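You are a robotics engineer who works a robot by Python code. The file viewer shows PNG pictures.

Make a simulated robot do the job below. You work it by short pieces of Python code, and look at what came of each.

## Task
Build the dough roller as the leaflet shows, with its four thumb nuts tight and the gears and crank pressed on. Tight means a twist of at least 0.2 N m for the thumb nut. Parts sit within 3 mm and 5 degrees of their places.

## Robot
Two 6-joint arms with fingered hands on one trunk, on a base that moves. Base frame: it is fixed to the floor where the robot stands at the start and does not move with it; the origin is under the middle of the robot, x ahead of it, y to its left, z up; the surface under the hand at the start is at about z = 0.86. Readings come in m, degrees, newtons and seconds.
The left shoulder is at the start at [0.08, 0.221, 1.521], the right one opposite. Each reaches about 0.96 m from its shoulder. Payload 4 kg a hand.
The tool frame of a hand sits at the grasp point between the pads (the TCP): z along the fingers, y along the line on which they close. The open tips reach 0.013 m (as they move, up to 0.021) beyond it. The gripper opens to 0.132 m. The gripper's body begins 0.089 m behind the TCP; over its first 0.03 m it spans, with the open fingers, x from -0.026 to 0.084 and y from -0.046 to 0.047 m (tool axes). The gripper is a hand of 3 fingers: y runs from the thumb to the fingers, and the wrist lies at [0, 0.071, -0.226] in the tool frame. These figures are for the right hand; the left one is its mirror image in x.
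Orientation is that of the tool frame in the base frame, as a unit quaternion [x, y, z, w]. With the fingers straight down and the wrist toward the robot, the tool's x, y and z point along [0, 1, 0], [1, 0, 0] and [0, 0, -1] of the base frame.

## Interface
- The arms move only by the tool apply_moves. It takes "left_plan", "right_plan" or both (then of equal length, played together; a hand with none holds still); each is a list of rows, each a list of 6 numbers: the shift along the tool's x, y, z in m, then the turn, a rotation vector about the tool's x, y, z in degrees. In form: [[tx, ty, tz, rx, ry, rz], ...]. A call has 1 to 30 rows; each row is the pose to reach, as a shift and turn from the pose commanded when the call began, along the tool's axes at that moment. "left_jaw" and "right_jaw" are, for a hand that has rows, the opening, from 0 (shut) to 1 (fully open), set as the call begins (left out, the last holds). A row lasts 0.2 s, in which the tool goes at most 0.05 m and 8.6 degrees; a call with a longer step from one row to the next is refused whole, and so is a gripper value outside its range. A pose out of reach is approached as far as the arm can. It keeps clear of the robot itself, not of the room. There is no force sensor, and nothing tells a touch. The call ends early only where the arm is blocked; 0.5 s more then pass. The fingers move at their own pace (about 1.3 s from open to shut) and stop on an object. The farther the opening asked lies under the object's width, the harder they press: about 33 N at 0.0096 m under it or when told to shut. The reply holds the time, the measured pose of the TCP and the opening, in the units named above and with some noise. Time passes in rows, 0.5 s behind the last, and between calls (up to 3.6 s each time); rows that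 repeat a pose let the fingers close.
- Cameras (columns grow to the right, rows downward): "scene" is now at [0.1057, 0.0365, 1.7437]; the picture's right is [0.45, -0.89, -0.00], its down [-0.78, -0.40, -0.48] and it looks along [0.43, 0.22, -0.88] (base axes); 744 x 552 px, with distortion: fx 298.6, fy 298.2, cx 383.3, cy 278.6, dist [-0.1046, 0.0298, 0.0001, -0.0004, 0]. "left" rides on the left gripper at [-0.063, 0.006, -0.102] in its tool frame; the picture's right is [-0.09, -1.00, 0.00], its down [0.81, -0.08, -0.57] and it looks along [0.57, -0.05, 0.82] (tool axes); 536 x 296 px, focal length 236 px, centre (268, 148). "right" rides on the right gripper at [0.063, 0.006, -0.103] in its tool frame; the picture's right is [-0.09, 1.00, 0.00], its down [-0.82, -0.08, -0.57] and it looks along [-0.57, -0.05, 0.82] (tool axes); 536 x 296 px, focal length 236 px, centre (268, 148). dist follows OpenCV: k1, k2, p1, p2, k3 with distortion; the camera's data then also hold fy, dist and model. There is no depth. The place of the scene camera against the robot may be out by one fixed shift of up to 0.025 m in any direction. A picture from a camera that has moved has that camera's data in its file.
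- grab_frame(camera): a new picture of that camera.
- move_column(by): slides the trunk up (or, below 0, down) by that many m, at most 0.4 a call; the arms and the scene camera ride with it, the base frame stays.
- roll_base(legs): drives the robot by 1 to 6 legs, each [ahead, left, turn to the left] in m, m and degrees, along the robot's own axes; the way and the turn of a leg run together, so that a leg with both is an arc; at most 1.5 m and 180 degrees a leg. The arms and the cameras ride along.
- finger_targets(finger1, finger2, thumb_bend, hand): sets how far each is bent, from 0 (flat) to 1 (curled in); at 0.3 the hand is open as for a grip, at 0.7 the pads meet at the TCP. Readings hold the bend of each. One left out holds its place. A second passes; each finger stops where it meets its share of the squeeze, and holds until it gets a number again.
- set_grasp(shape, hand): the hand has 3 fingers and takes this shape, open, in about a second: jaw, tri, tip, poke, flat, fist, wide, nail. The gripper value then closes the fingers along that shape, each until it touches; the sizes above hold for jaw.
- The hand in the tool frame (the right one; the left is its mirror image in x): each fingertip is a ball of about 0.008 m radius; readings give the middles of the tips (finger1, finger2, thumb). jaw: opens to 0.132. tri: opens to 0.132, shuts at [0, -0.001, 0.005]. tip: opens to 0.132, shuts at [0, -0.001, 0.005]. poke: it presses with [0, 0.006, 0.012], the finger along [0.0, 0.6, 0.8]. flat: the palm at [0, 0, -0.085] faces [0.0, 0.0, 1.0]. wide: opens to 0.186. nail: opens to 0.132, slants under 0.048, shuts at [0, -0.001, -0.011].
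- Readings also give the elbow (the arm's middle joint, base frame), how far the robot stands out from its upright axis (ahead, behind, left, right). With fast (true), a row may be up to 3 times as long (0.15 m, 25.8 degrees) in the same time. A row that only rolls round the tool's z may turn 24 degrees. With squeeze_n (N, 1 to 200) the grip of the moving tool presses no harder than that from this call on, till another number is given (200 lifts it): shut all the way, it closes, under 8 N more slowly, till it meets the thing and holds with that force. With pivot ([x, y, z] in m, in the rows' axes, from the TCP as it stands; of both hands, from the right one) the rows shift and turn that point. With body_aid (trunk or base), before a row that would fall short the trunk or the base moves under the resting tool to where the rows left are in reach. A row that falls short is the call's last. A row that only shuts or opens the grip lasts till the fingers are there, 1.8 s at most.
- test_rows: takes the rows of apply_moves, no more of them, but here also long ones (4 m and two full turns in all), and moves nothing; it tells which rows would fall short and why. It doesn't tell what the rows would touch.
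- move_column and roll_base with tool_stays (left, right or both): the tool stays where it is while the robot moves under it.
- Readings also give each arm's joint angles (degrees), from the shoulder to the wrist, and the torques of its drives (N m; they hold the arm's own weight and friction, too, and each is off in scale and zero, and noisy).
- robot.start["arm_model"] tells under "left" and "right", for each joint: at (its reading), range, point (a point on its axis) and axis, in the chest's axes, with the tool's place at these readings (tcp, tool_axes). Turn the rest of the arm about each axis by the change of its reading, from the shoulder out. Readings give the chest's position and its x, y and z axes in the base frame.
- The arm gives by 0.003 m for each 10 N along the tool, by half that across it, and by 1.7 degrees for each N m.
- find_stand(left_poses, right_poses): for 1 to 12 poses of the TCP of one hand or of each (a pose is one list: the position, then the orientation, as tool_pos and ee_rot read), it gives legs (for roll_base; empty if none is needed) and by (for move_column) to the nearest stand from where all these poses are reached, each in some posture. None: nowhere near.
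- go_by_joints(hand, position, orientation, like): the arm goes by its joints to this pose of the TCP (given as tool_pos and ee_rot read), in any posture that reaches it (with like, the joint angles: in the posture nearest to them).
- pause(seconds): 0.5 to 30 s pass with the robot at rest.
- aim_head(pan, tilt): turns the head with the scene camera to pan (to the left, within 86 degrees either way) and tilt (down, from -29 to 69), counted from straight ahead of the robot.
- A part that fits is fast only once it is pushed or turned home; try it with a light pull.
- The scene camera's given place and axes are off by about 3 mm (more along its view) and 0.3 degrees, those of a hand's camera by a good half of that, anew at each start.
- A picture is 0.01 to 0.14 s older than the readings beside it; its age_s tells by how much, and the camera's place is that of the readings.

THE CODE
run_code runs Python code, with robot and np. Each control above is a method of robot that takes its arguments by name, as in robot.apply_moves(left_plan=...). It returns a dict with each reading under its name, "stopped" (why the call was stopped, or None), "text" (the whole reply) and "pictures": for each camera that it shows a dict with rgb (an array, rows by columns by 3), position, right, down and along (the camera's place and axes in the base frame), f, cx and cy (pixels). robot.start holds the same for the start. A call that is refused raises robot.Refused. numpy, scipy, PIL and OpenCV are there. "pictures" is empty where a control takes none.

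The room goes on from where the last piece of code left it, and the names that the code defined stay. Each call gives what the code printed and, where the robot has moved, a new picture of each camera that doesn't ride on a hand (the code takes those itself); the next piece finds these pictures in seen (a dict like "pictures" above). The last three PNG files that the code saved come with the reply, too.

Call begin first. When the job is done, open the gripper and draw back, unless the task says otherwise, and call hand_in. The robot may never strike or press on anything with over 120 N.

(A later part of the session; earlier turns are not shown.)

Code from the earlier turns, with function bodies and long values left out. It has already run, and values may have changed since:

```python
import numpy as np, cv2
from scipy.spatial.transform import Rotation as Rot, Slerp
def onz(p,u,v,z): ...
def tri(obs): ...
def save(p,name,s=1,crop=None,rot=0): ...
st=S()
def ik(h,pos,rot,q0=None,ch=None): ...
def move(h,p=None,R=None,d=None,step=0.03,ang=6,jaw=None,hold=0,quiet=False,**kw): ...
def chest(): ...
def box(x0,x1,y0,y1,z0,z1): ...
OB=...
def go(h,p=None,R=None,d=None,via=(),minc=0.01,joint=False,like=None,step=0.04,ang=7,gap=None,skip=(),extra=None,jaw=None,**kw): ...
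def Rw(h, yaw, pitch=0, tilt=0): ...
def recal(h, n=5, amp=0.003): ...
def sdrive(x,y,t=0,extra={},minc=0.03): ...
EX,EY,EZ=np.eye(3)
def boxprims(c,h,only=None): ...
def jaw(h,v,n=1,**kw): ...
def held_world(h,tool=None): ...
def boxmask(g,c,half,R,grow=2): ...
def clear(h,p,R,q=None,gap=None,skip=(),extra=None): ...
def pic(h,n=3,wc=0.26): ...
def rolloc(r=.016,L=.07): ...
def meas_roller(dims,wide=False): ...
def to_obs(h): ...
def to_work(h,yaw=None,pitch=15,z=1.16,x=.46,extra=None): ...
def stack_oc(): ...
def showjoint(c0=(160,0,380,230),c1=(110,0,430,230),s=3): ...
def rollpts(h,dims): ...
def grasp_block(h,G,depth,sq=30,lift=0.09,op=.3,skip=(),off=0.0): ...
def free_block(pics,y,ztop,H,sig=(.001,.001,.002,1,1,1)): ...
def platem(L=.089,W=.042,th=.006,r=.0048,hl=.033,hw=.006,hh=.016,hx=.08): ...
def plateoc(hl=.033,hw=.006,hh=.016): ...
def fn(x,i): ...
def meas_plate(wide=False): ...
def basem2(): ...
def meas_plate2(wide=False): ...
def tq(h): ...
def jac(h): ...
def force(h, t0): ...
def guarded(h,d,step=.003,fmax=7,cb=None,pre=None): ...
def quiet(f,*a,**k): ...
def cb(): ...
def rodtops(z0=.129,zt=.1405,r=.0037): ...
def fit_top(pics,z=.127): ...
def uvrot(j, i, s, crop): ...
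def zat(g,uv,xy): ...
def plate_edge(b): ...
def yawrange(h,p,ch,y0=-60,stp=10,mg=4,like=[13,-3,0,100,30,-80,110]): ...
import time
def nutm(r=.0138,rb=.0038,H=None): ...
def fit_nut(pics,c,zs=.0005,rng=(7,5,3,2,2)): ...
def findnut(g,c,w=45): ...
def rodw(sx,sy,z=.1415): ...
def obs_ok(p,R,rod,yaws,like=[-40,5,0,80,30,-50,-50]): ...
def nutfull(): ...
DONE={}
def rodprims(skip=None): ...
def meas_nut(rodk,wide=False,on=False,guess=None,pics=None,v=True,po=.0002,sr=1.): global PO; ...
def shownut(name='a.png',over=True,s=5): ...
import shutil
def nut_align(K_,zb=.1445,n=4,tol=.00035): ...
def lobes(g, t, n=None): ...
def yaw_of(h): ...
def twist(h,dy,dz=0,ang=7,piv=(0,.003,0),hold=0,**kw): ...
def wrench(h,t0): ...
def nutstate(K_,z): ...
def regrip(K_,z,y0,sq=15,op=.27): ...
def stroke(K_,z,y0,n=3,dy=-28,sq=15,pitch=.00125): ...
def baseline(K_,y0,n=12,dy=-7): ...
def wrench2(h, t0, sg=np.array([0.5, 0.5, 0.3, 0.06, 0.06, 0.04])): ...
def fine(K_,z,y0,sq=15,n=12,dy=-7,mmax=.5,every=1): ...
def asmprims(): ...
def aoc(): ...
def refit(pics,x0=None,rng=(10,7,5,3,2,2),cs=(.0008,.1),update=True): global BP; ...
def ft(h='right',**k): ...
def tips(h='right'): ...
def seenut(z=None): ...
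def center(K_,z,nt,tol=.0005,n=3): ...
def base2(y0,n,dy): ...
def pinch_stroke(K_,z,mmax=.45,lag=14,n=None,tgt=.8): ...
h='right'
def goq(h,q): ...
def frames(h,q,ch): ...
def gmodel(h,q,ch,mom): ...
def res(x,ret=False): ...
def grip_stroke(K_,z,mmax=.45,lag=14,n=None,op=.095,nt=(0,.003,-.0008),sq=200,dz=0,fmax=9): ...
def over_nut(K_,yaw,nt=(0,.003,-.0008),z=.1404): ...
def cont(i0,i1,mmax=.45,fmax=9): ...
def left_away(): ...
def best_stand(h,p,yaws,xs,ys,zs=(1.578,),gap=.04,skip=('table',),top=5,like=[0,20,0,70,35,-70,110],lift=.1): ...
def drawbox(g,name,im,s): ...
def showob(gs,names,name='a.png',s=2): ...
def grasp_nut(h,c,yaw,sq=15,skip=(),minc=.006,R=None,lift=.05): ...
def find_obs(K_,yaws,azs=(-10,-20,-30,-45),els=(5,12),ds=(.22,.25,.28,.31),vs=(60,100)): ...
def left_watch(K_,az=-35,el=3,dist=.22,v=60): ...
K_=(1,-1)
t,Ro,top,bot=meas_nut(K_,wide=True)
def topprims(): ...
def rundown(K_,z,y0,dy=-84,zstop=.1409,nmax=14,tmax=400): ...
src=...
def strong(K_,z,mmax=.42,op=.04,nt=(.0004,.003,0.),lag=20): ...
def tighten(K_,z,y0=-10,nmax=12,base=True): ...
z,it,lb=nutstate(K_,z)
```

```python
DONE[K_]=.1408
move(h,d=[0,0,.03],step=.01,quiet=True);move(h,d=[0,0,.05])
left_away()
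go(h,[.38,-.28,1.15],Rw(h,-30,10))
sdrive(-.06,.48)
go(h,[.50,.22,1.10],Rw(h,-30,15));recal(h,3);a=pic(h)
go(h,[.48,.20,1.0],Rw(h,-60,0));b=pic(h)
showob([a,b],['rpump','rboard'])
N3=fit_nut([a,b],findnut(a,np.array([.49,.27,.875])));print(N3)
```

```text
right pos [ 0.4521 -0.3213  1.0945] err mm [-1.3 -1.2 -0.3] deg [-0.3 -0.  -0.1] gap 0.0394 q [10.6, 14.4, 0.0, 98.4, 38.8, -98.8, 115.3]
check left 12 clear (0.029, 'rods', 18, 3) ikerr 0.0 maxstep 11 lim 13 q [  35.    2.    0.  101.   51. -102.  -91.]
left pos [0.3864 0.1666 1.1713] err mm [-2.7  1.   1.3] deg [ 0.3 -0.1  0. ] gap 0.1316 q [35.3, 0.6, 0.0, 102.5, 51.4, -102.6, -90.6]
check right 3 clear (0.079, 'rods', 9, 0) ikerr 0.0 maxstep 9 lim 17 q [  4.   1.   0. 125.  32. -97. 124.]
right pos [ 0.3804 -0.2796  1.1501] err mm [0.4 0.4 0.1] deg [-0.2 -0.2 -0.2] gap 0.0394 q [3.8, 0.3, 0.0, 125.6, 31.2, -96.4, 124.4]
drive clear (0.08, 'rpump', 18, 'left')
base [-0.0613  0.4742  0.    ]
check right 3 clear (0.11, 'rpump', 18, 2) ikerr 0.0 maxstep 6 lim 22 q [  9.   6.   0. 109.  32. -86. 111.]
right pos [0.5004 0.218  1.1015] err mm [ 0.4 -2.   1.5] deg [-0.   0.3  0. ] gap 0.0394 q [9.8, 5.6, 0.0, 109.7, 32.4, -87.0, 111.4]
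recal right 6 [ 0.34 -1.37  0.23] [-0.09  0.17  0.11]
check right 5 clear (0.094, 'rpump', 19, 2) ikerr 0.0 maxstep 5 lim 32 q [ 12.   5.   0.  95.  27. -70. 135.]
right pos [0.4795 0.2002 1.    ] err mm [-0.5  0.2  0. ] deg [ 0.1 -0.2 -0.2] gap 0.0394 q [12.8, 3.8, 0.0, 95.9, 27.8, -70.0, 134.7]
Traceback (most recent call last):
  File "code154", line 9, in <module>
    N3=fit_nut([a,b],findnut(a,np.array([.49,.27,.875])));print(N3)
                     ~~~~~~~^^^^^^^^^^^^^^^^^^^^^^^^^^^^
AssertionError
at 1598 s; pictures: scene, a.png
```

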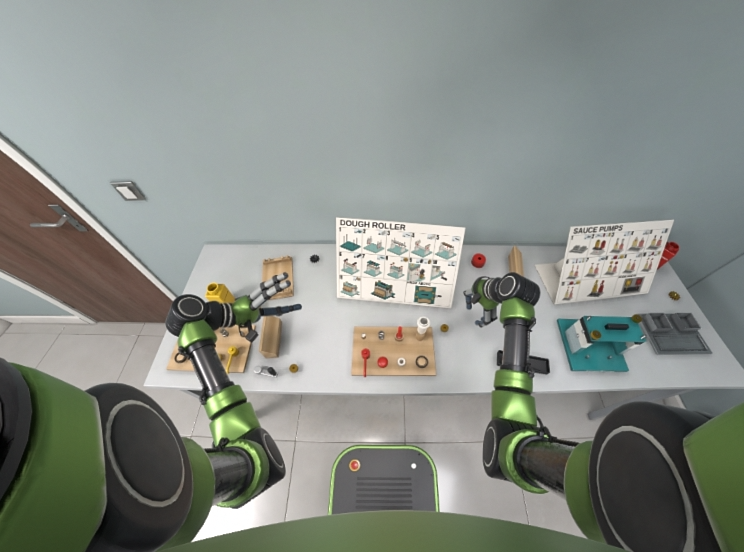

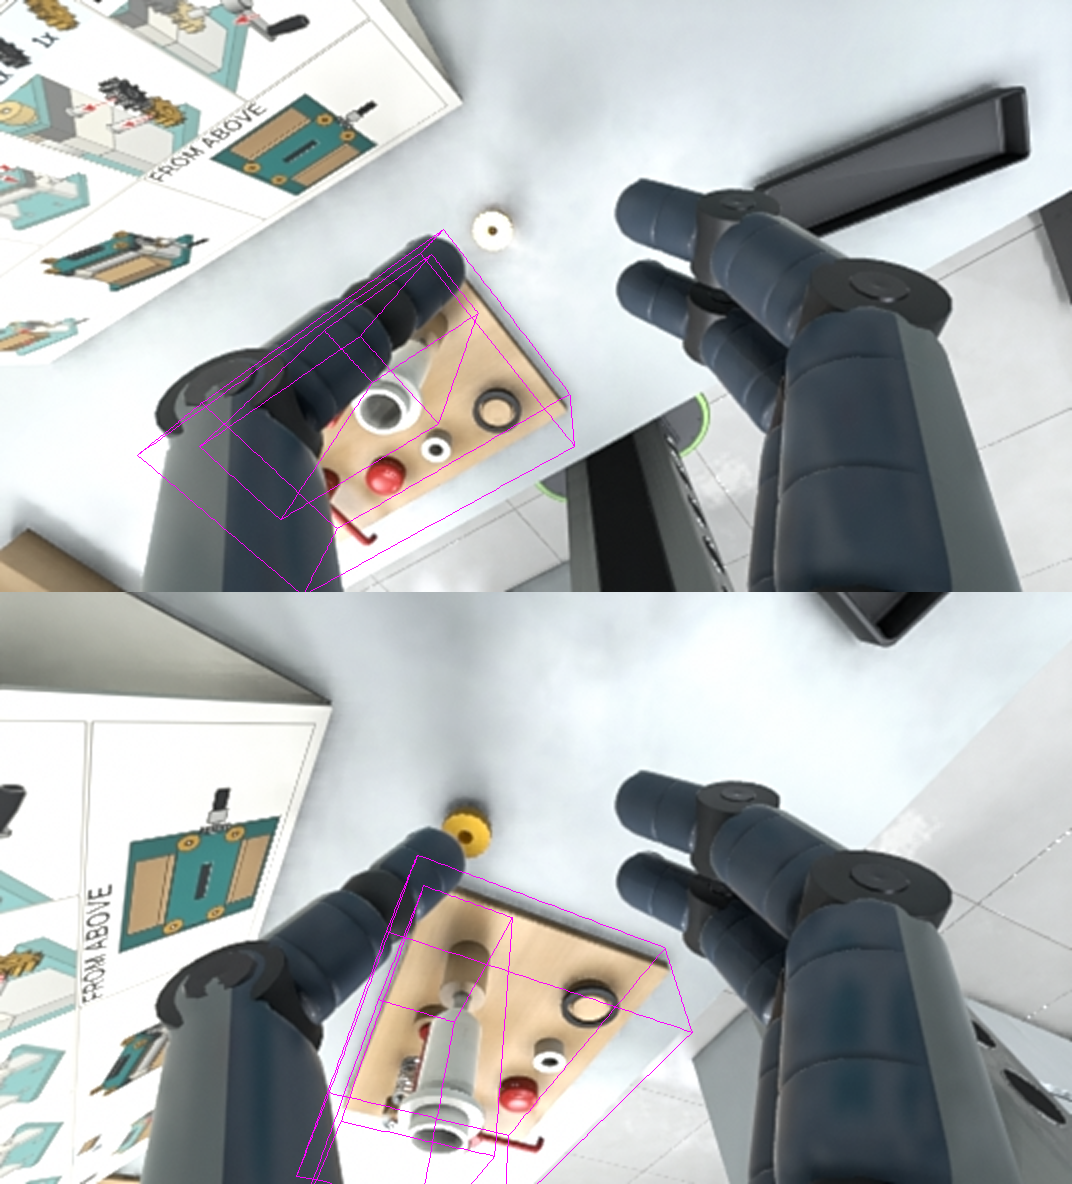

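```python
N3,e=tri([(a,246,115),(b,233,122)]);print(N3,e);N3=fit_nut([a,b],np.r_[N3[:2],.875]);print(N3)
top,e=tri([(a,191,204.5),(b,218.5,272)]);print('pump top',top,e)
print('flange',onz(a,176,203,top[2]-.012),onz(a,211,203,top[2]-.012))
print('board',onz(b,232,148,.868),onz(b,333,186,.868),onz(a,237,144,.868),onz(a,283,204,.868))
OB['rpump0']=OB['rpump'];OB['rpump']=box(top[0]-.022,top[0]+.022,top[1]-.022,top[1]+.022,.86,top[2]+.003)
OB['rpump2']=box(.44,.5,.385,.44,.86,1.01);del OB['rpump0']
OB['rboard']=box(.335,.51,.312,.58,.86,.875);OB['rboard2']=box(.345,.50,.33,.57,.86,.93)
for yaw in(10,0,-15,-30,-45,-60,-75,-85):
    R=Rw(h,yaw);q,e=ik(h,N3,R);print(yaw,round(e,1),q.round(0),clear(h,N3,R,q,.04,('table',)),min(clear(h,N3+[0,0,dz],R,None,.04,('table',)) for dz in(.02,.045,.07)))
```

```text
[0.4893 0.2708 0.8778] [0.0004, 0.0004]
[0.4895 0.2727 0.8752]
pump top [0.4564 0.3567 0.9913] [0.0, 0.0]
flange [0.464  0.3786 0.9793] [0.4409 0.3444 0.9793]
board [0.4769 0.3106 0.868 ] [0.3307 0.3121 0.868 ] [0.4597 0.3118 0.868 ] [0.3284 0.3128 0.868 ]
10 0.0 [  6.  22.   0.  50.  38. -86.  66.] (-0.003, 'rboard2', 22) (0.002, 'rpump', 22)
0 0.0 [  6.  19.   0.  54.  40. -81.  74.] (-0.003, 'rboard2', 22) (0.003, 'rboard2', 22)
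-15 0.0 [  6.  16.   0.  59.  42. -73.  87.] (-0.002, 'rboard2', 22) (0.004, 'rboard2', 22)
-30 0.0 [  5.  12.   0.  64.  41. -64. 100.] (0.004, 'rboard', 19) (0.011, 'rboard2', 22)
-45 0.0 [  4.  10.   0.  67.  37. -54. 115.] (0.009, 'rboard', 19) (0.016, 'rboard', 18)
-60 0.0 [  2.   7.   0.  70.  28. -46. 134.] (0.01, 'rpump', 31) (0.021, 'rboard', 18)
-75 0.0 [ -0.   6.   0.  72.  15. -40. 157.] (0.005, 'rpump', 31) (0.022, 'rpump', 31)
-85 4.0 [ -1.   6.   0.  72.   6. -38. 172.] (0.003, 'rpump', 31) (0.021, 'rpump', 31)
at 1598 s; pictures: none, as the robot has not moved
```

```python
findnut0=findnut
def findnut(g,c,w=20):
    try: return findnut0(g,c,w)
    except Exception: return c
go(h,N3+[0,-.02,.10],Rw(h,-52))
grasp_nut(h,N3,-52,lift=.03,minc=.008)
go(h,d=[0,-.03,.06])
```

```text
check right 2 clear (0.061, 'rpump', 21, 1) ikerr 0.0 maxstep 4 lim 39 q [  6.   6.   0.  89.  29. -67. 131.]
right pos [0.4883 0.2516 0.9759] err mm [-1.2 -1.1  0.7] deg [-0.1  0.1 -0.3] gap 0.0394 q [6.2, 5.1, 0.0, 90.3, 29.0, -66.8, 131.4]
check right 2 clear (0.03, 'rboard2', 20, 1) ikerr 0.0 maxstep 6 lim 42 q [  3.   6.   0.  79.  30. -57. 129.]
right pos [0.4899 0.2724 0.9204] err mm [ 0.4 -0.2  0.4] deg [0.2 0.  0.2] gap 0.0397 q [3.6, 5.7, 0.0, 80.3, 30.4, -57.7, 128.3]
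nut [0.4894 0.2728 0.8751]
check right 2 clear (0.016, 'rboard', 18, 1) ikerr 0.0 maxstep 4 lim 45 q [  3.   8.   0.  73.  32. -53. 126.]
right pos [0.4938 0.273  0.8928] err mm [ 2.1 -1.5 -0.5] deg [0.2 0.  0.2] gap 0.0397 q [3.3, 7.1, 0.0, 73.9, 32.1, -53.2, 125.4]
off [-0.7  0.3 16.6]
off [ 0.4 -0.1  4.8]
right pos [0.4905 0.2735 0.876 ] err mm [-0.8 -1.1 -1. ] deg [0.2 0.  0.2] gap 0.0397 q [3.3, 7.8, 0.0, 70.1, 33.5, -50.6, 123.3]
final in tool [0.5 2.2 1. ]
gap 0.0213 [[12.3, 19.0, 4.5], [-13.0, 17.1, 3.8], [-1.0, -16.1, 2.7]]
right pos [0.4917 0.2752 0.9227] err mm [ 0.4  0.7 -0.3] deg [ 0.  -0.2  0.2] gap 0.0213 q [3.2, 5.9, 0.0, 80.4, 30.2, -57.7, 128.8]
fit n 45 median px 0.38 inl 0.84
held change mm [ 0.41  0.51 -1.13] deg [ 0.57 -0.11  0.  ] sd [0.35 0.14 0.65 1.13 1.02 0.  ]
[0.0004 0.0033 0.0001] 0.0213 [[12.3, 19.0, 4.5], [-13.0, 17.1, 3.8], [-1.0, -16.1, 2.7]]
check right 2 clear (0.053, 'rboard2', 18, 0) ikerr 0.0 maxstep 5 lim 41 q [  7.   6.   0.  90.  29. -68. 131.]
right pos [0.4902 0.2438 0.982 ] err mm [-1.  -0.8 -1. ] deg [ 0.2 -0.1  0.2] gap 0.0212 q [7.5, 5.5, 0.0, 91.0, 29.7, -68.5, 130.4]
at 1606 s; pictures: scene, a.png
```

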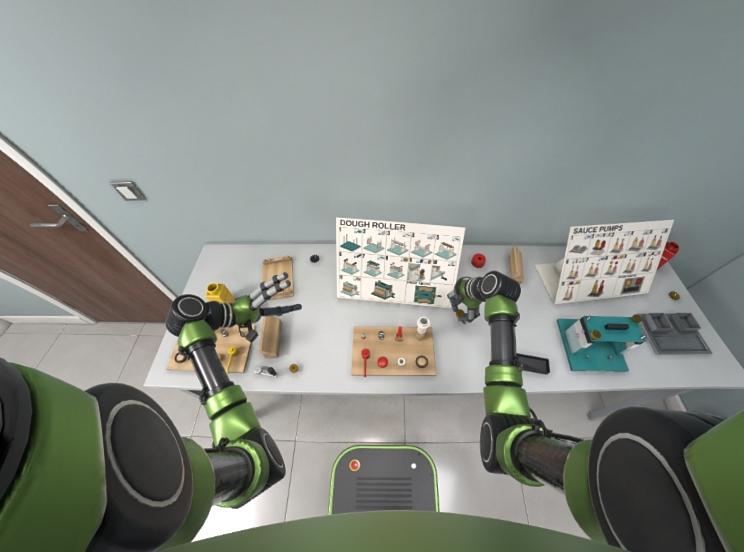

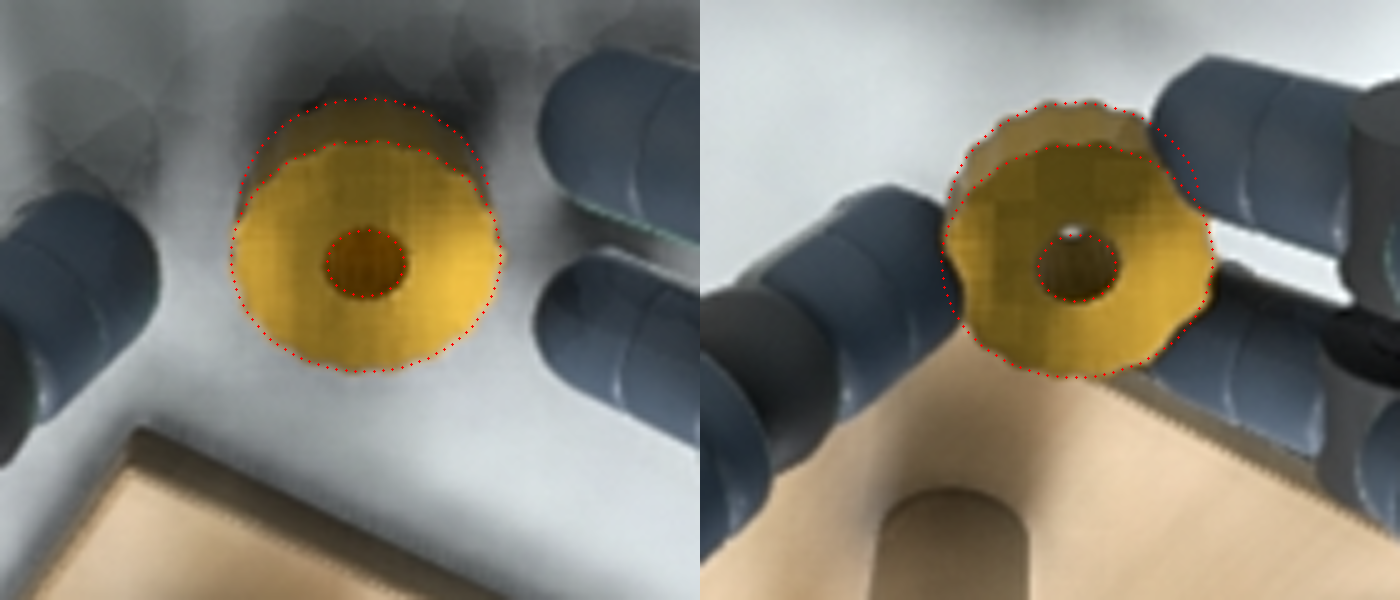

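```python
go(h,[.42,.20,1.13],Rw(h,-22,0))
sdrive(-.11,-.05)
K_=(1,1)
yr=yawrange('right',rodw(*K_,.145),chest(),y0=-30,stp=4);print(yr)
go(h,rodw(*K_,.185),Rw(h,10));recal(h,3)
left_watch(K_,-30,5,.23,60)
def chk_yaws(K_,yaws):
    for y in yaws:
        R=Rw(h,y);p=rodw(*K_,.14);q,e=ik(h,p,R);print(y,round(e,1),q.round(0),clear(h,p,R,q,.036,skip=('rods',)))
chk_yaws(K_,(22,0,-30,-62))
def refit_held():
    a=pic(h);b=pic('left');a['mask']=boxmask(a,*[held_world(h,a['tool'])[0]-[0,0,.008],np.array([.015,.015,.009]),Rot.identity()])
    x=refit([a,b]);showjoint((60,0,480,296),(100,0,500,296),2);shutil.copy('a.png','b.png')
refit_held()
bot=nut_align(K_)
```

```text
check right 5 clear (0.078, 'rpump', 20, 0) ikerr 0.0 maxstep 9 lim 4 q [  17.    7.    0.  114.   43. -111.  114.]
right pos [0.4193 0.1995 1.1286] err mm [-0.7 -0.5 -1.4] deg [ 0.2 -0.2 -0.1] gap 0.0212 q [18.0, 6.3, 0.0, 115.2, 43.5, -110.9, 114.2]
drive clear (0.082, 'rpump2', 18, 'left')
base [-0.1086 -0.0448  0.2   ]
([30, -66], [-9, 8, 0, 73, 10, -111, 73], [-3, 23, 0, 94, 41, -63, 164])
check right 5 clear (0.026, 'rods', 0, 4) ikerr 0.0 maxstep 8 lim 5 q [  -3.   20.    0.   84.   41. -105.   94.]
right pos [ 0.4586 -0.1621  1.0594] err mm [ 0.4  1.3 -0.5] deg [0.2 0.1 0.1] gap 0.0206 q [-3.4, 18.9, 0.0, 85.9, 41.7, -105.3, 94.7]
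recal right 6 [-0.13 -0.85 -1.44] [ 0.24 -0.16  0.04]
check left 9 clear (0.045, 'other', 9, 8) ikerr 0.0 maxstep 7 lim 16 q [ -5.  -3.   0.  84.  44. -61. -77.]
left pos [ 0.4125 -0.0547  1.0259] err mm [ 0.1 -2.7  1.5] deg [-0.1 -0.3  0.1] gap 0.1316 q [-5.3, -3.7, 0.0, 84.9, 44.3, -60.7, -76.6]
recal left 6 [ 0.01 -1.12 -0.12] [ 0.02 -0.16  0.2 ]
22 0.0 [  -4.   22.    0.   74.   39. -106.   80.] (0.049, 'other', 23)
0 0.0 [ -4.  17.   0.  81.  40. -94.  98.] (0.052, 'other', 23)
-30 0.0 [ -5.  12.   0.  88.  33. -77. 124.] (0.066, 'other', 28)
-62 0.0 [ -9.   8.   0.  93.  13. -63. 159.] (0.053, 'other', 31)
fit n 315 median px 0.29 inl 0.85
base [ 0.426  -0.2424  0.8749  0.04    0.1    -2.2942] moved [ 0.8 -0.2 -0.4] [[0.4, -0.1, 0.6], [-0.4, 0.1, 0.2]]
top [  0.93  -3.46 186.04] bot [  0.85  -3.29 170.04] tilt [ 0.3 -0.6] PO [-0.66 -0.49  0.12] cams [[0.8, 0.3, 1.4], [-0.1, 0.0, 0.6]] inl 0.88
top [  0.1    0.75 160.27] bot [ -0.03   0.98 144.27] tilt [ 0.4 -0.8] PO [-0.71 -0.52  0.11] cams [[1.4, 0.4, 1.4], [-0.4, 0.2, 0.6]] inl 0.95
top [  0.24  -0.3  160.36] bot [  0.11  -0.1  144.36] tilt [ 0.5 -0.7] PO [-0.71 -0.51  0.11] cams [[1.1, 0.1, 2.0], [-0.2, 0.1, 0.6]] inl 0.94
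at 1620 s; pictures: scene, b.png, a.png
```

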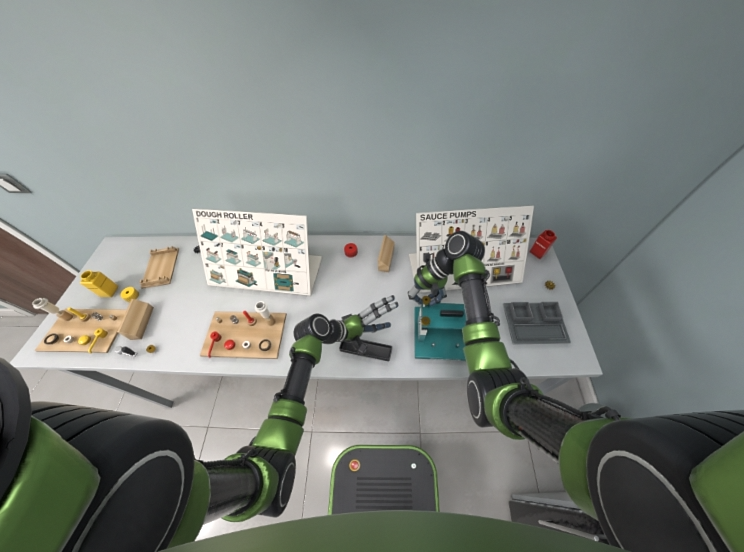

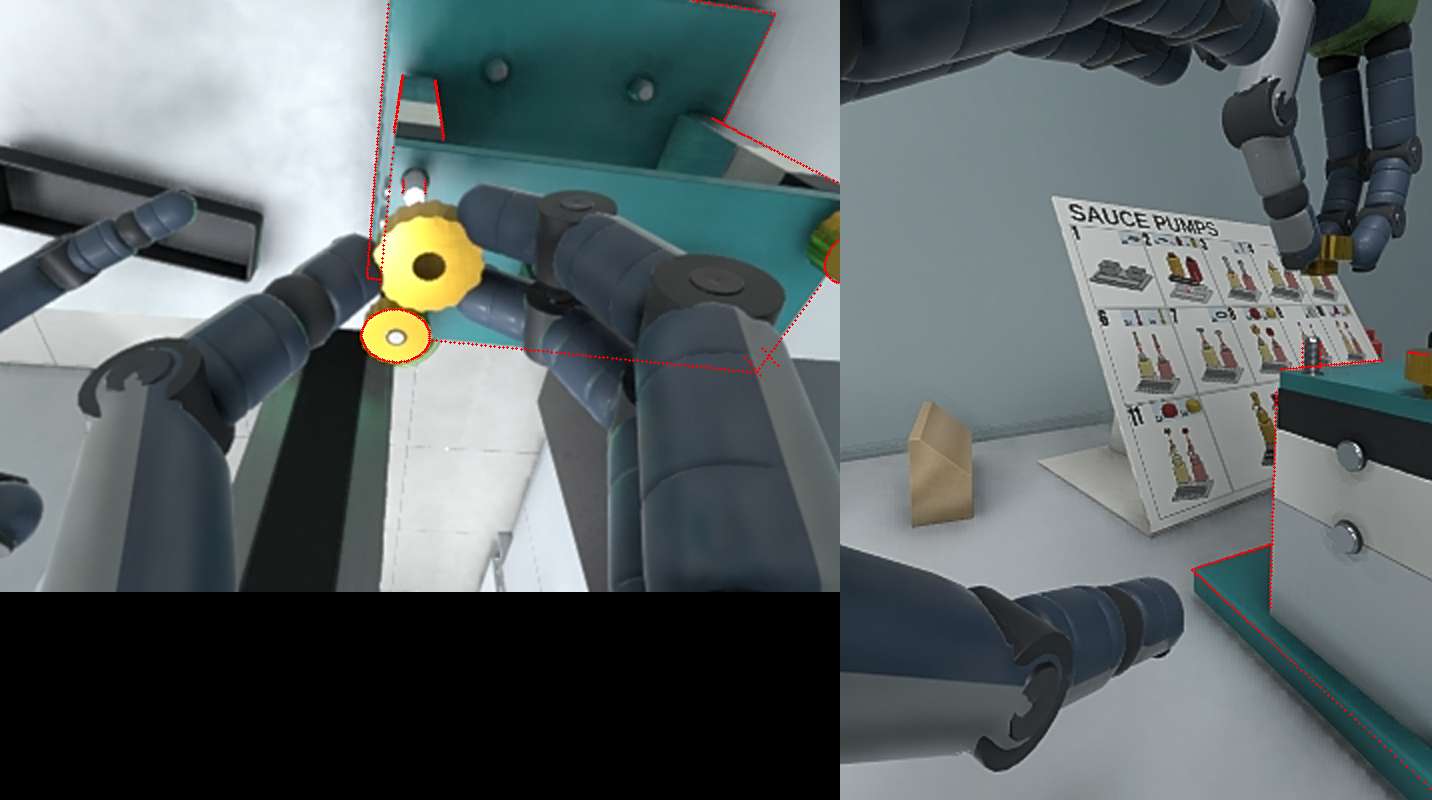

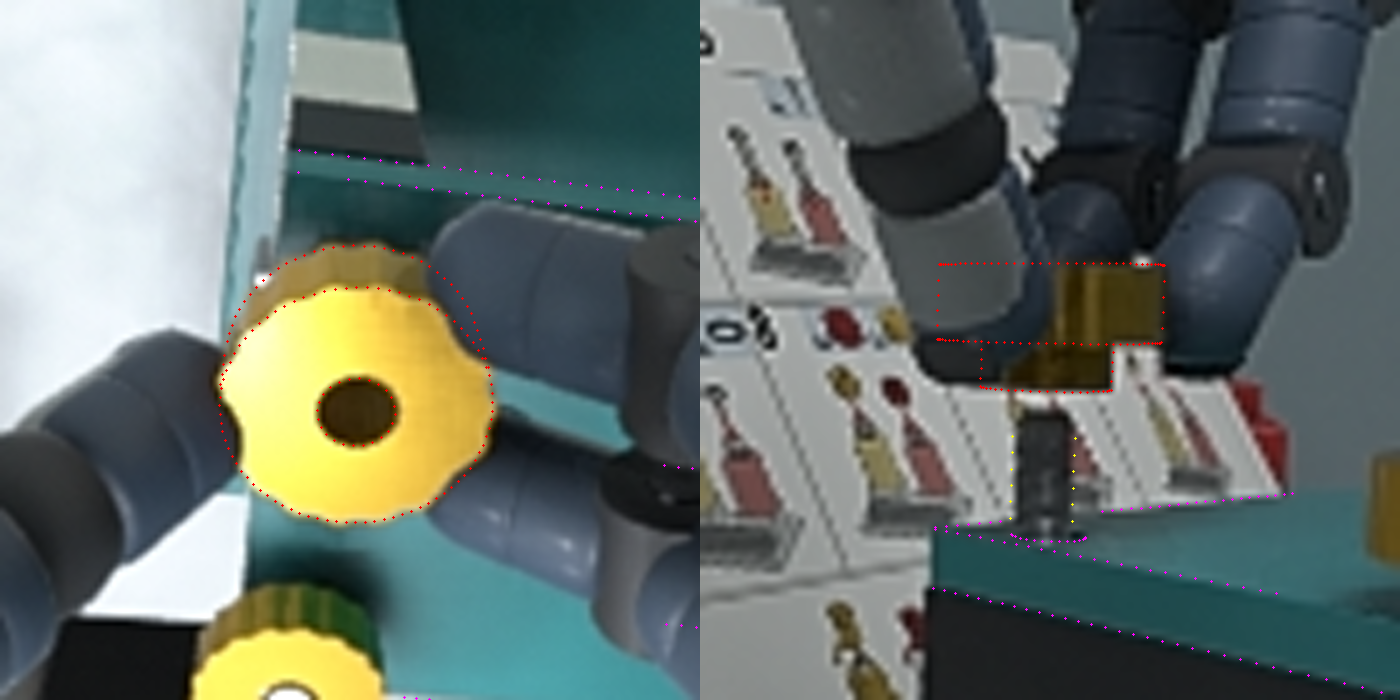

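```python
move(h,d=[-.0004,0,0],quiet=True)
r=guarded(h,[0,0,-.021],.0015,3.5)
t,Ro,top,bot=meas_nut(K_,wide=True);shownut('b.png',False)
assert top[2]<.145
z,it,lb=nutstate(K_,top[2]);st.nt=np.array([it[0],it[1],0])
for i in range(2): twist(h,-35,-.0001,ang=6,piv=st.nt);z,it,lb=nutstate(K_,z)
src=open('h35.py').read().replace("z=center(K_,z,nt,n=2,tol=.0006)","z=quiet(center,K_,z,nt,n=2,tol=.0006)").replace(";z-=.0003",";z-=.0003\n        if abs(it[0])>.0025 and z<.1412: break");open('h35.py','w').write(src);exec(src)
z=rundown(K_,z,22,tmax=330);shownut('a.png')
```

```text
1.5 mm  F [-0. -0. -0.] lag 1.0 gap 0.021 
    3.0 mm  F [-0.1 -0.  -0.5] lag 1.9 gap 0.021 
    4.5 mm  F [-0.  -0.1 -0.5] lag 0.4 gap 0.021 
    6.0 mm  F [-0.1  0.1 -0.6] lag 1.3 gap 0.021 
    7.5 mm  F [-0.1  0.  -0.4] lag 1.1 gap 0.021 
    9.0 mm  F [-0.   0.2 -0.4] lag 1.9 gap 0.021 
   10.5 mm  F [ 0.7  0.4 -0.5] lag 1.0 gap 0.021 
   12.0 mm  F [0.3 1.8 0.5] lag 2.1 gap 0.0212 
   13.5 mm  F [0.1 0.7 0.4] lag 1.7 gap 0.0212 
   15.0 mm  F [ 0.2  2.5 -1.5] lag 0.9 gap 0.0213 
   16.5 mm  F [-0.2  2.3  0.7] lag 2.3 gap 0.0213 
   18.0 mm  F [-0.4  1.8  3.5] lag 3.4 gap 0.0213 
top [ -0.4    0.33 144.96] bot [ -0.54   0.5  128.97] tilt [ 0.5 -0.6] PO [-0.68 -0.53  0.09] cams [[0.6, 0.4, 1.6], [-0.1, 0.2, 0.5]] inl 0.89
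yaw 10 top [ -0.35   0.4  145.01] in tool [ 1.2  1.8 -1.5] lobes (18.0, -3.8, 0.16) gap 0.0213
yaw -25 top [  0.02   0.11 144.77] in tool [ 1.3  1.9 -1.7] lobes (18.0, 2.2, 0.16) gap 0.0214
yaw -60 top [ -0.08  -0.61 144.43] in tool [ 1.1  2.3 -1.4] lobes (18.0, 7.5, 0.13) gap 0.0214
  stroke 0 z 144.63 slip mod 20: 4.3 [-0.2  2.8  0.5] [ 18.3  17.8 -16.8]
  stroke 1 z 144.28 slip mod 20: 0.7 [ 0.5  2.8 -0.4] [ 16.4  17.4 -16.9]
  stroke 2 z 143.89 slip mod 20: 0.6 [0.6 2.8 0.3] [ 17.4  17.  -16.6]
  stroke 3 z 143.74 slip mod 20: -0.2 [ 0.4  3.  -0.8] [ 17.   16.7 -16.3]
  stroke 4 z 143.54 slip mod 20: 4.6 [-0.2  2.5  0.9] [ 16.9  16.7 -17. ]
  stroke 5 z 143.23 slip mod 20: 0.9 [-0.   3.  -0.1] [ 16.9  17.5 -15.6]
  stroke 6 z 143.14 slip mod 20: 2.8 [ 1.5  3.1 -0.3] [ 17.8  16.  -16.7]
  stroke 7 z 142.50 slip mod 20: 2.2 [-0.   3.3  0.3] [ 17.5  18.  -17. ]
  stroke 8 z 142.40 slip mod 20: 4.3 [0.5 2.6 1.3] [ 18.6  17.7 -17.3]
  stroke 9 z 142.07 slip mod 20: 1.3 [-0.   2.9  1. ] [ 18.2  17.7 -15.3]
  stroke 10 z 141.61 slip mod 20: -1.2 [0.7 3.3 0.4] [ 17.9  16.6 -15.6]
  stroke 11 z 141.42 slip mod 20: 3.6 [-0.2  2.6  1.2] [ 18.1  16.9 -17.4]
  stroke 12 z 141.08 slip mod 20: 2.2 [0.1 2.6 1. ] [ 17.4  17.3 -16.5]
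at 1762 s; pictures: scene, b.png, a.png
```

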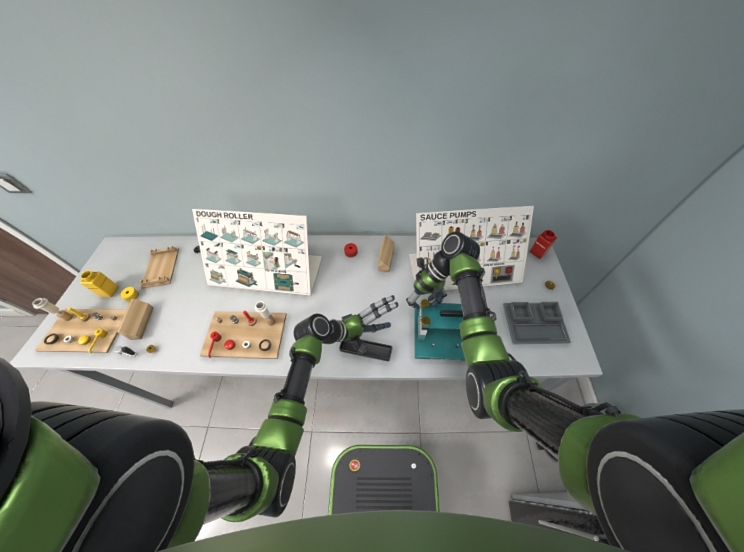

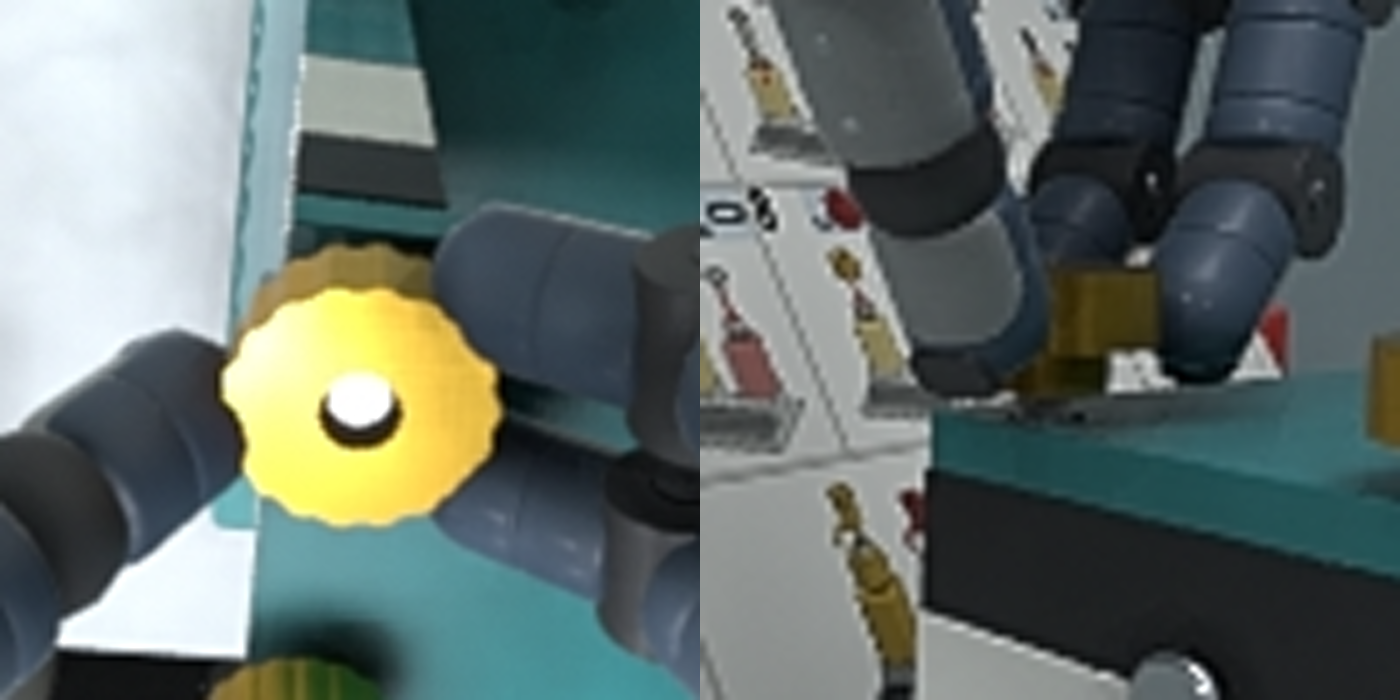

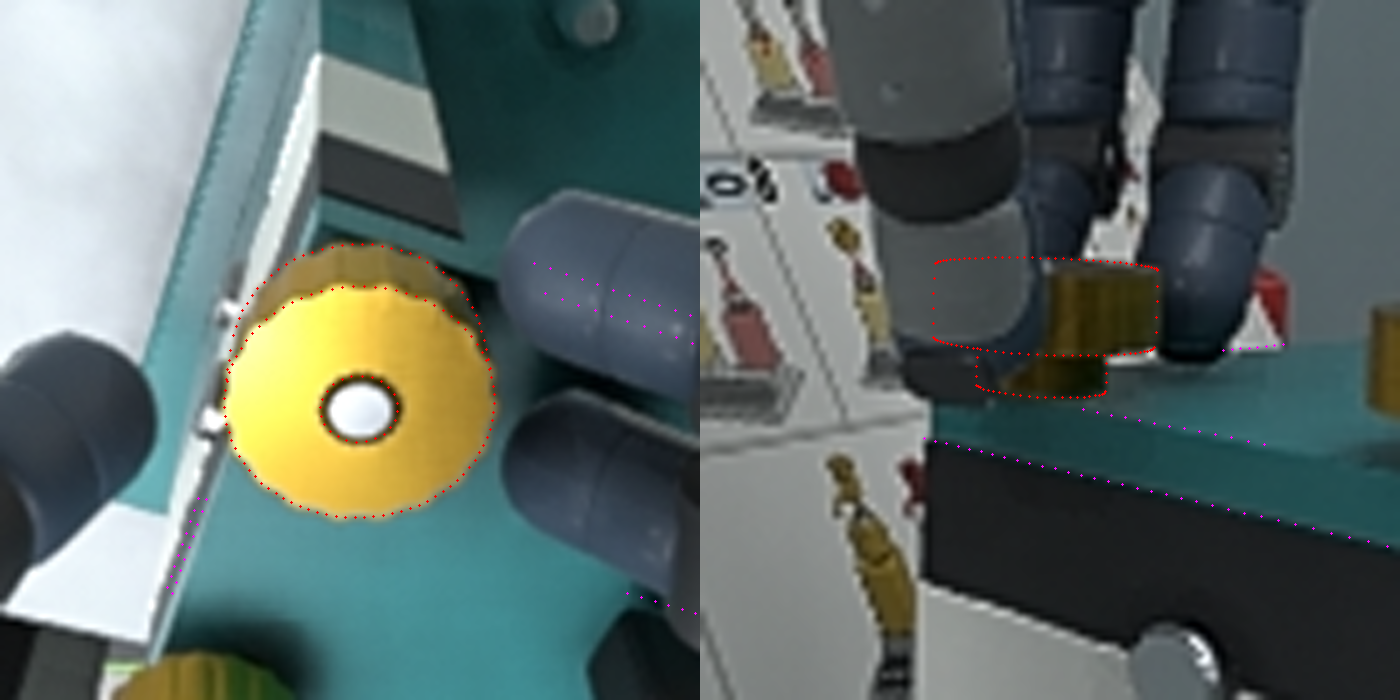

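```python
z=tighten(K_,z,y0=0,nmax=11)
z,it,lb=nutstate(K_,z);shownut('a.png',False)
```

```text
z 141.01 x0 1.0 ph0 7.2 | nut [ -3.  -6. -11. -16. -20. -23. -28. -32.] 
     Mz [0.13 0.13 0.16 0.16 0.2  0.21 0.18 0.19] full [ 0.11 -0.14  0.01 -0.05  0.   -0.01  0.01  0.02] Flat 4.0 x 1.9
z 141.01 x0 0.8 ph0 -4.5 | nut [  1.  -2.  -7. -11. -15. -20. -24. -29.] 
     Mz [0.12 0.2  0.19 0.18 0.22 0.24 0.2  0.26] full [0.1  0.29 0.23 0.15 0.23 0.18 0.09 0.19] Flat 2.5 x 1.0
z 140.99 x0 0.8 ph0 8.4 | nut [ -2.   1.  -3.  -7. -12. -17. -22. -26.] 
     Mz [0.18 0.29 0.35 0.34 0.34 0.37 0.31 0.4 ] full [-0.04  0.07  0.23  0.18  0.18  0.16  0.24  0.31] Flat 3.8 x 1.1
yaw -40 top [ -0.18   0.1  140.83] in tool [-0.3  2.6 -0.7] lobes (18.0, 1.6, 0.22) gap 0.0395
at 1810 s; pictures: scene, a.png
```

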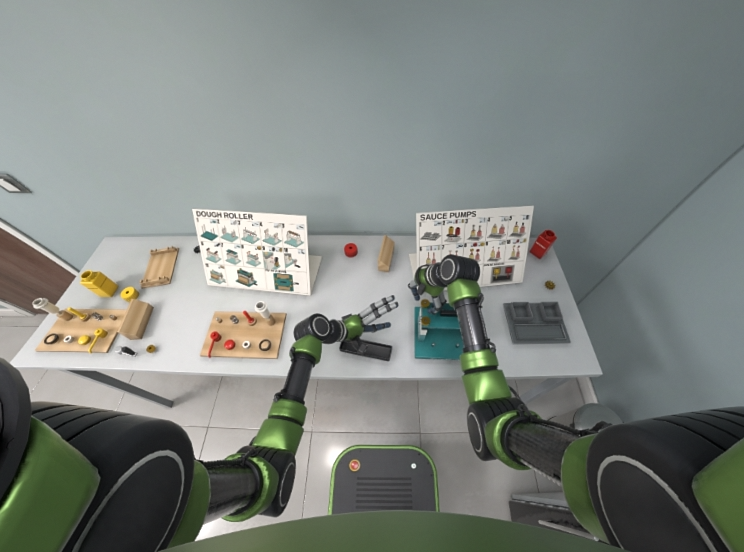

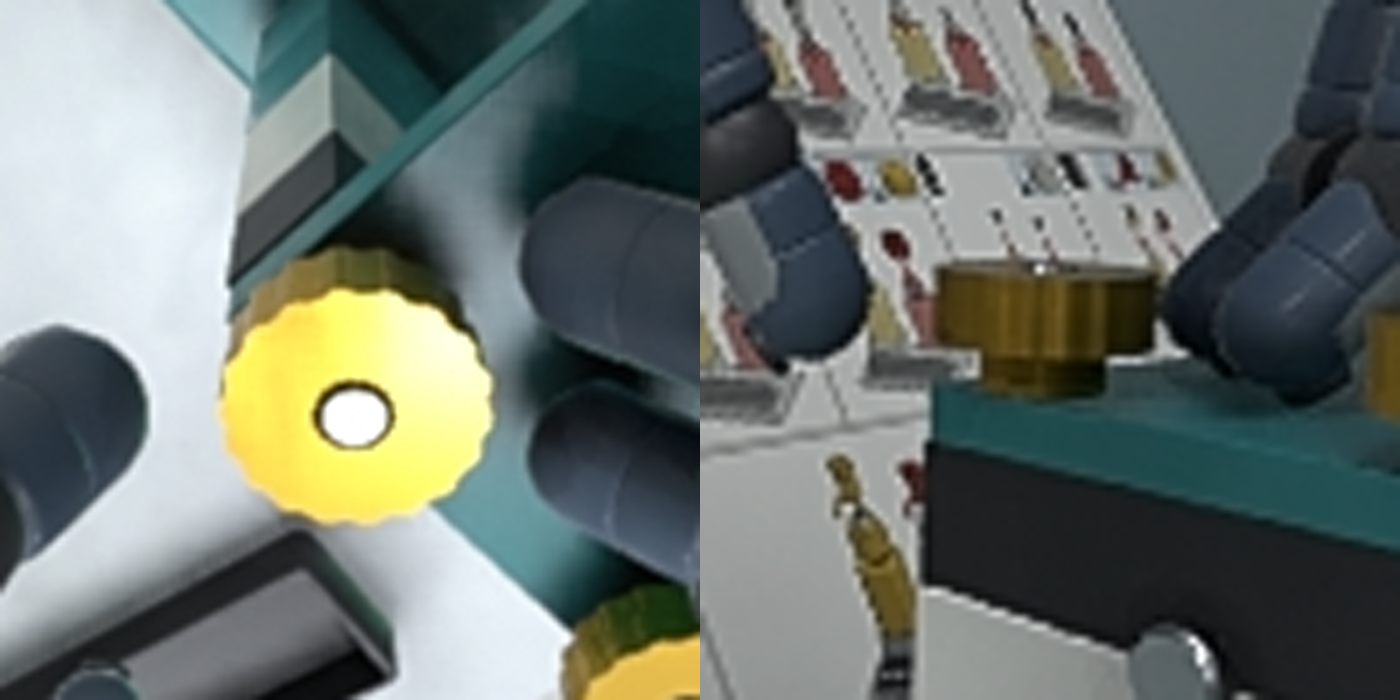

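```python
for k in range(2):
    z,L=strong(K_,z,mmax=.45)
    if L[:,1].max()>.42: break
jaw(h,.3);DONE[K_]=.1408
move(h,d=[0,0,.03],step=.01,quiet=True);move(h,d=[0,0,.05])
left_away()
go(h,[.38,-.26,1.15],Rw(h,-30,10))
sdrive(-.19,.86)
go(h,[.36,.74,1.02],Rw(h,0,5),via=[([.36,.72,1.12],Rw(h,-10,5))]);recal(h,3);a=pic(h)
N4=fit_nut([a],findnut(a,np.array([.342,.769,.875]),30));print(N4)
showob([a],['ramp1'])
for yaw in(10,0,-15,-30,-45):
    R=Rw(h,yaw);q,e=ik(h,N4,R);print(yaw,round(e,1),q.round(0),clear(h,N4,R,q,.04,('table',)))
```

```text
z 140.97 x0 0.7 ph0 2.0 | nut [ -1.  -2.  -6. -10. -15. -15. -16. -14.] 
     Mz [0.21 0.35 0.41 0.39 0.38 0.04 0.09 0.15] full [ 0.19  0.35  0.32  0.25  0.23 -0.02  0.12  0.26] Flat 4.9 x -1.7
z 140.90 x0 0.2 ph0 7.3 | nut [ 1. -1. -1. -1. -0.] 
     Mz [0.07 0.1  0.26 0.22 0.14] full [ 0.06  0.28  0.35 -0.1  -0.14] Flat 3.1 x 0.0
right pos [ 0.4595 -0.1616  1.0955] err mm [-0.  -2.6  1.5] deg [-0.1  0.1  0. ] gap 0.0408 q [-5.0, 14.0, 0.0, 98.9, 33.7, -89.9, 127.1]
check left 9 clear (0.077, 'other', 9, 0) ikerr 0.0 maxstep 5 lim 13 q [  34.    2.    0.  100.   51. -102.  -90.]
left pos [0.3907 0.1943 1.1705] err mm [-0.7 -0.7  0.5] deg [ 0.   0.  -0.4] gap 0.1316 q [34.5, 1.3, 0.0, 101.6, 51.5, -102.5, -90.3]
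check right 4 clear (0.074, 'rods', 9, 0) ikerr 0.0 maxstep 7 lim 18 q [  6.   1.   0. 125.  32. -97. 123.]
right pos [ 0.3795 -0.2608  1.1511] err mm [-0.5 -0.8  1.1] deg [0.2 0.  0.1] gap 0.0408 q [6.5, 0.5, 0.0, 125.6, 32.9, -97.9, 122.9]
drive clear (0.095, 'rpump2', 18, 'left')
base [-0.1907  0.8651  0.3   ]
check right 6 clear (0.091, 'ramp1', 18, 5) ikerr 0.0 maxstep 7 lim 14 q [ -3.  11.   0.  89.  40. -93.  96.]
right pos [0.3602 0.738  1.0178] err mm [ 0.2 -2.  -2.2] deg [ 0.2 -0.1 -0. ] gap 0.0408 q [-2.5, 10.4, 0.0, 90.7, 40.0, -92.8, 95.8]
recal right 6 [ 0.39 -2.32 -1.62] [ 0.17 -0.21  0.03]
[0.3417 0.7689 0.8748]
10 0.0 [ -6.  18.   0.  56.  41. -80.  77.] (0.044, 'ramp1', 23)
0 0.0 [ -6.  15.   0.  59.  42. -74.  85.] (0.035, 'ramp1', 22)
-15 0.0 [ -7.  12.   0.  64.  41. -65.  98.] (0.023, 'ramp1', 22)
-30 0.0 [ -8.   9.   0.  68.  38. -56. 113.] (0.013, 'ramp1', 22)
-45 0.0 [-10.   7.   0.  70.  30. -47. 131.] (0.01, 'ramp1', 22)
at 1849 s; pictures: scene, a.png
```

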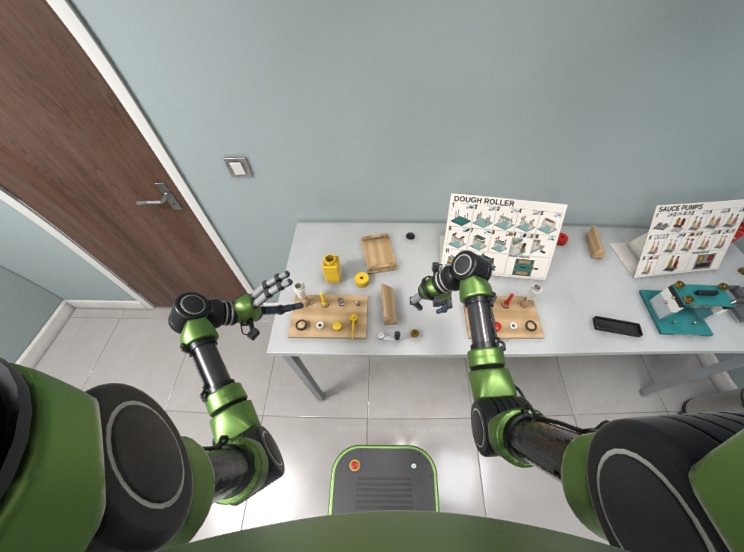

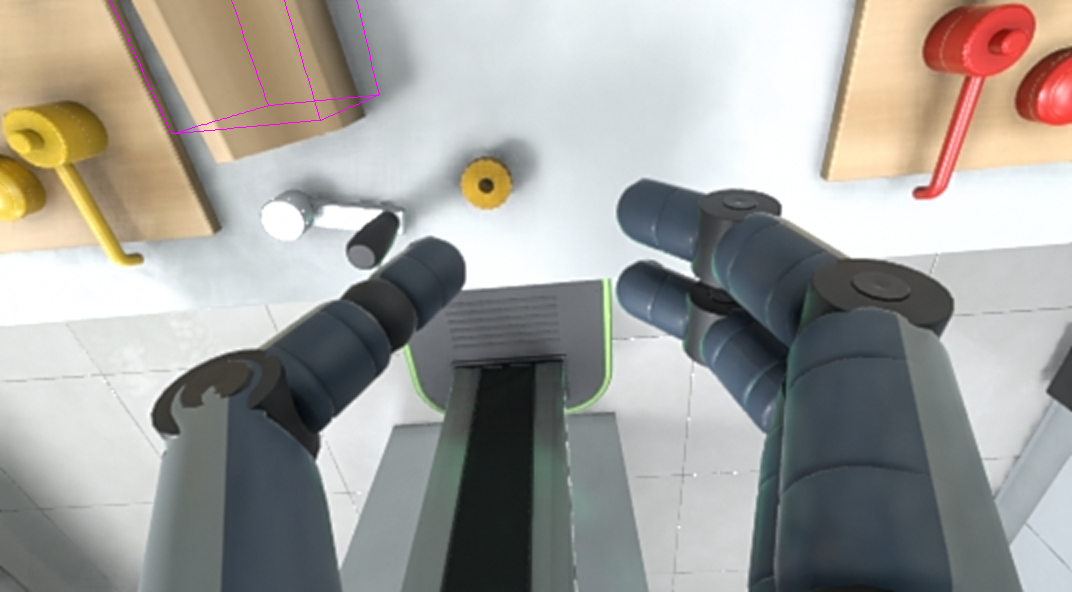

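```python
OB['crank']=box(.315,.35,.812,.89,.86,.93)
CV=[a]
go(h,[.33,.83,1.0],Rw(h,0,10),jaw=.8);CV.append(pic(h))
go(h,[.335,.775,.975],Rw(h,5,0));CV.append(pic(h))
go(h,[.45,.80,1.04],Rw(h,-10,20));CV.append(pic(h))
save(np.vstack([g['rgb'] for g in CV[1:3]]),'a.png',2);save(CV[3],'b.png',2)
```

```text
check right 3 clear (0.055, 'crank', 9, 2) ikerr 0.0 maxstep 5 lim 27 q [-16.   6.   0.  93.  36. -79. 101.]
right pos [0.33   0.8316 1.0019] err mm [0.  1.6 1.9] deg [-0.2  0.2 -0.1] gap 0.105 q [-16.0, 5.2, 0.0, 94.1, 36.0, -79.8, 102.3]
check right 2 clear (0.031, 'crank', 18, 1) ikerr 0.0 maxstep 6 lim 24 q [ -7.  12.   0.  81.  40. -91.  94.]
right pos [0.3347 0.7769 0.9765] err mm [-0.3  1.9  1.5] deg [-0.1  0.   0.1] gap 0.1051 q [-7.5, 11.1, 0.0, 82.9, 39.9, -91.5, 94.6]
check right 4 clear (0.049, 'crank', 18, 0) ikerr 0.0 maxstep 6 lim 29 q [-12.  16.   0.  84.  32. -70. 101.]
right pos [0.4514 0.8019 1.0416] err mm [1.4 1.9 1.6] deg [-0.   0.2 -0.1] gap 0.1051 q [-11.9, 15.6, 0.0, 85.5, 31.9, -70.1, 102.2]
at 1853 s; pictures: scene, a.png, b.png
```

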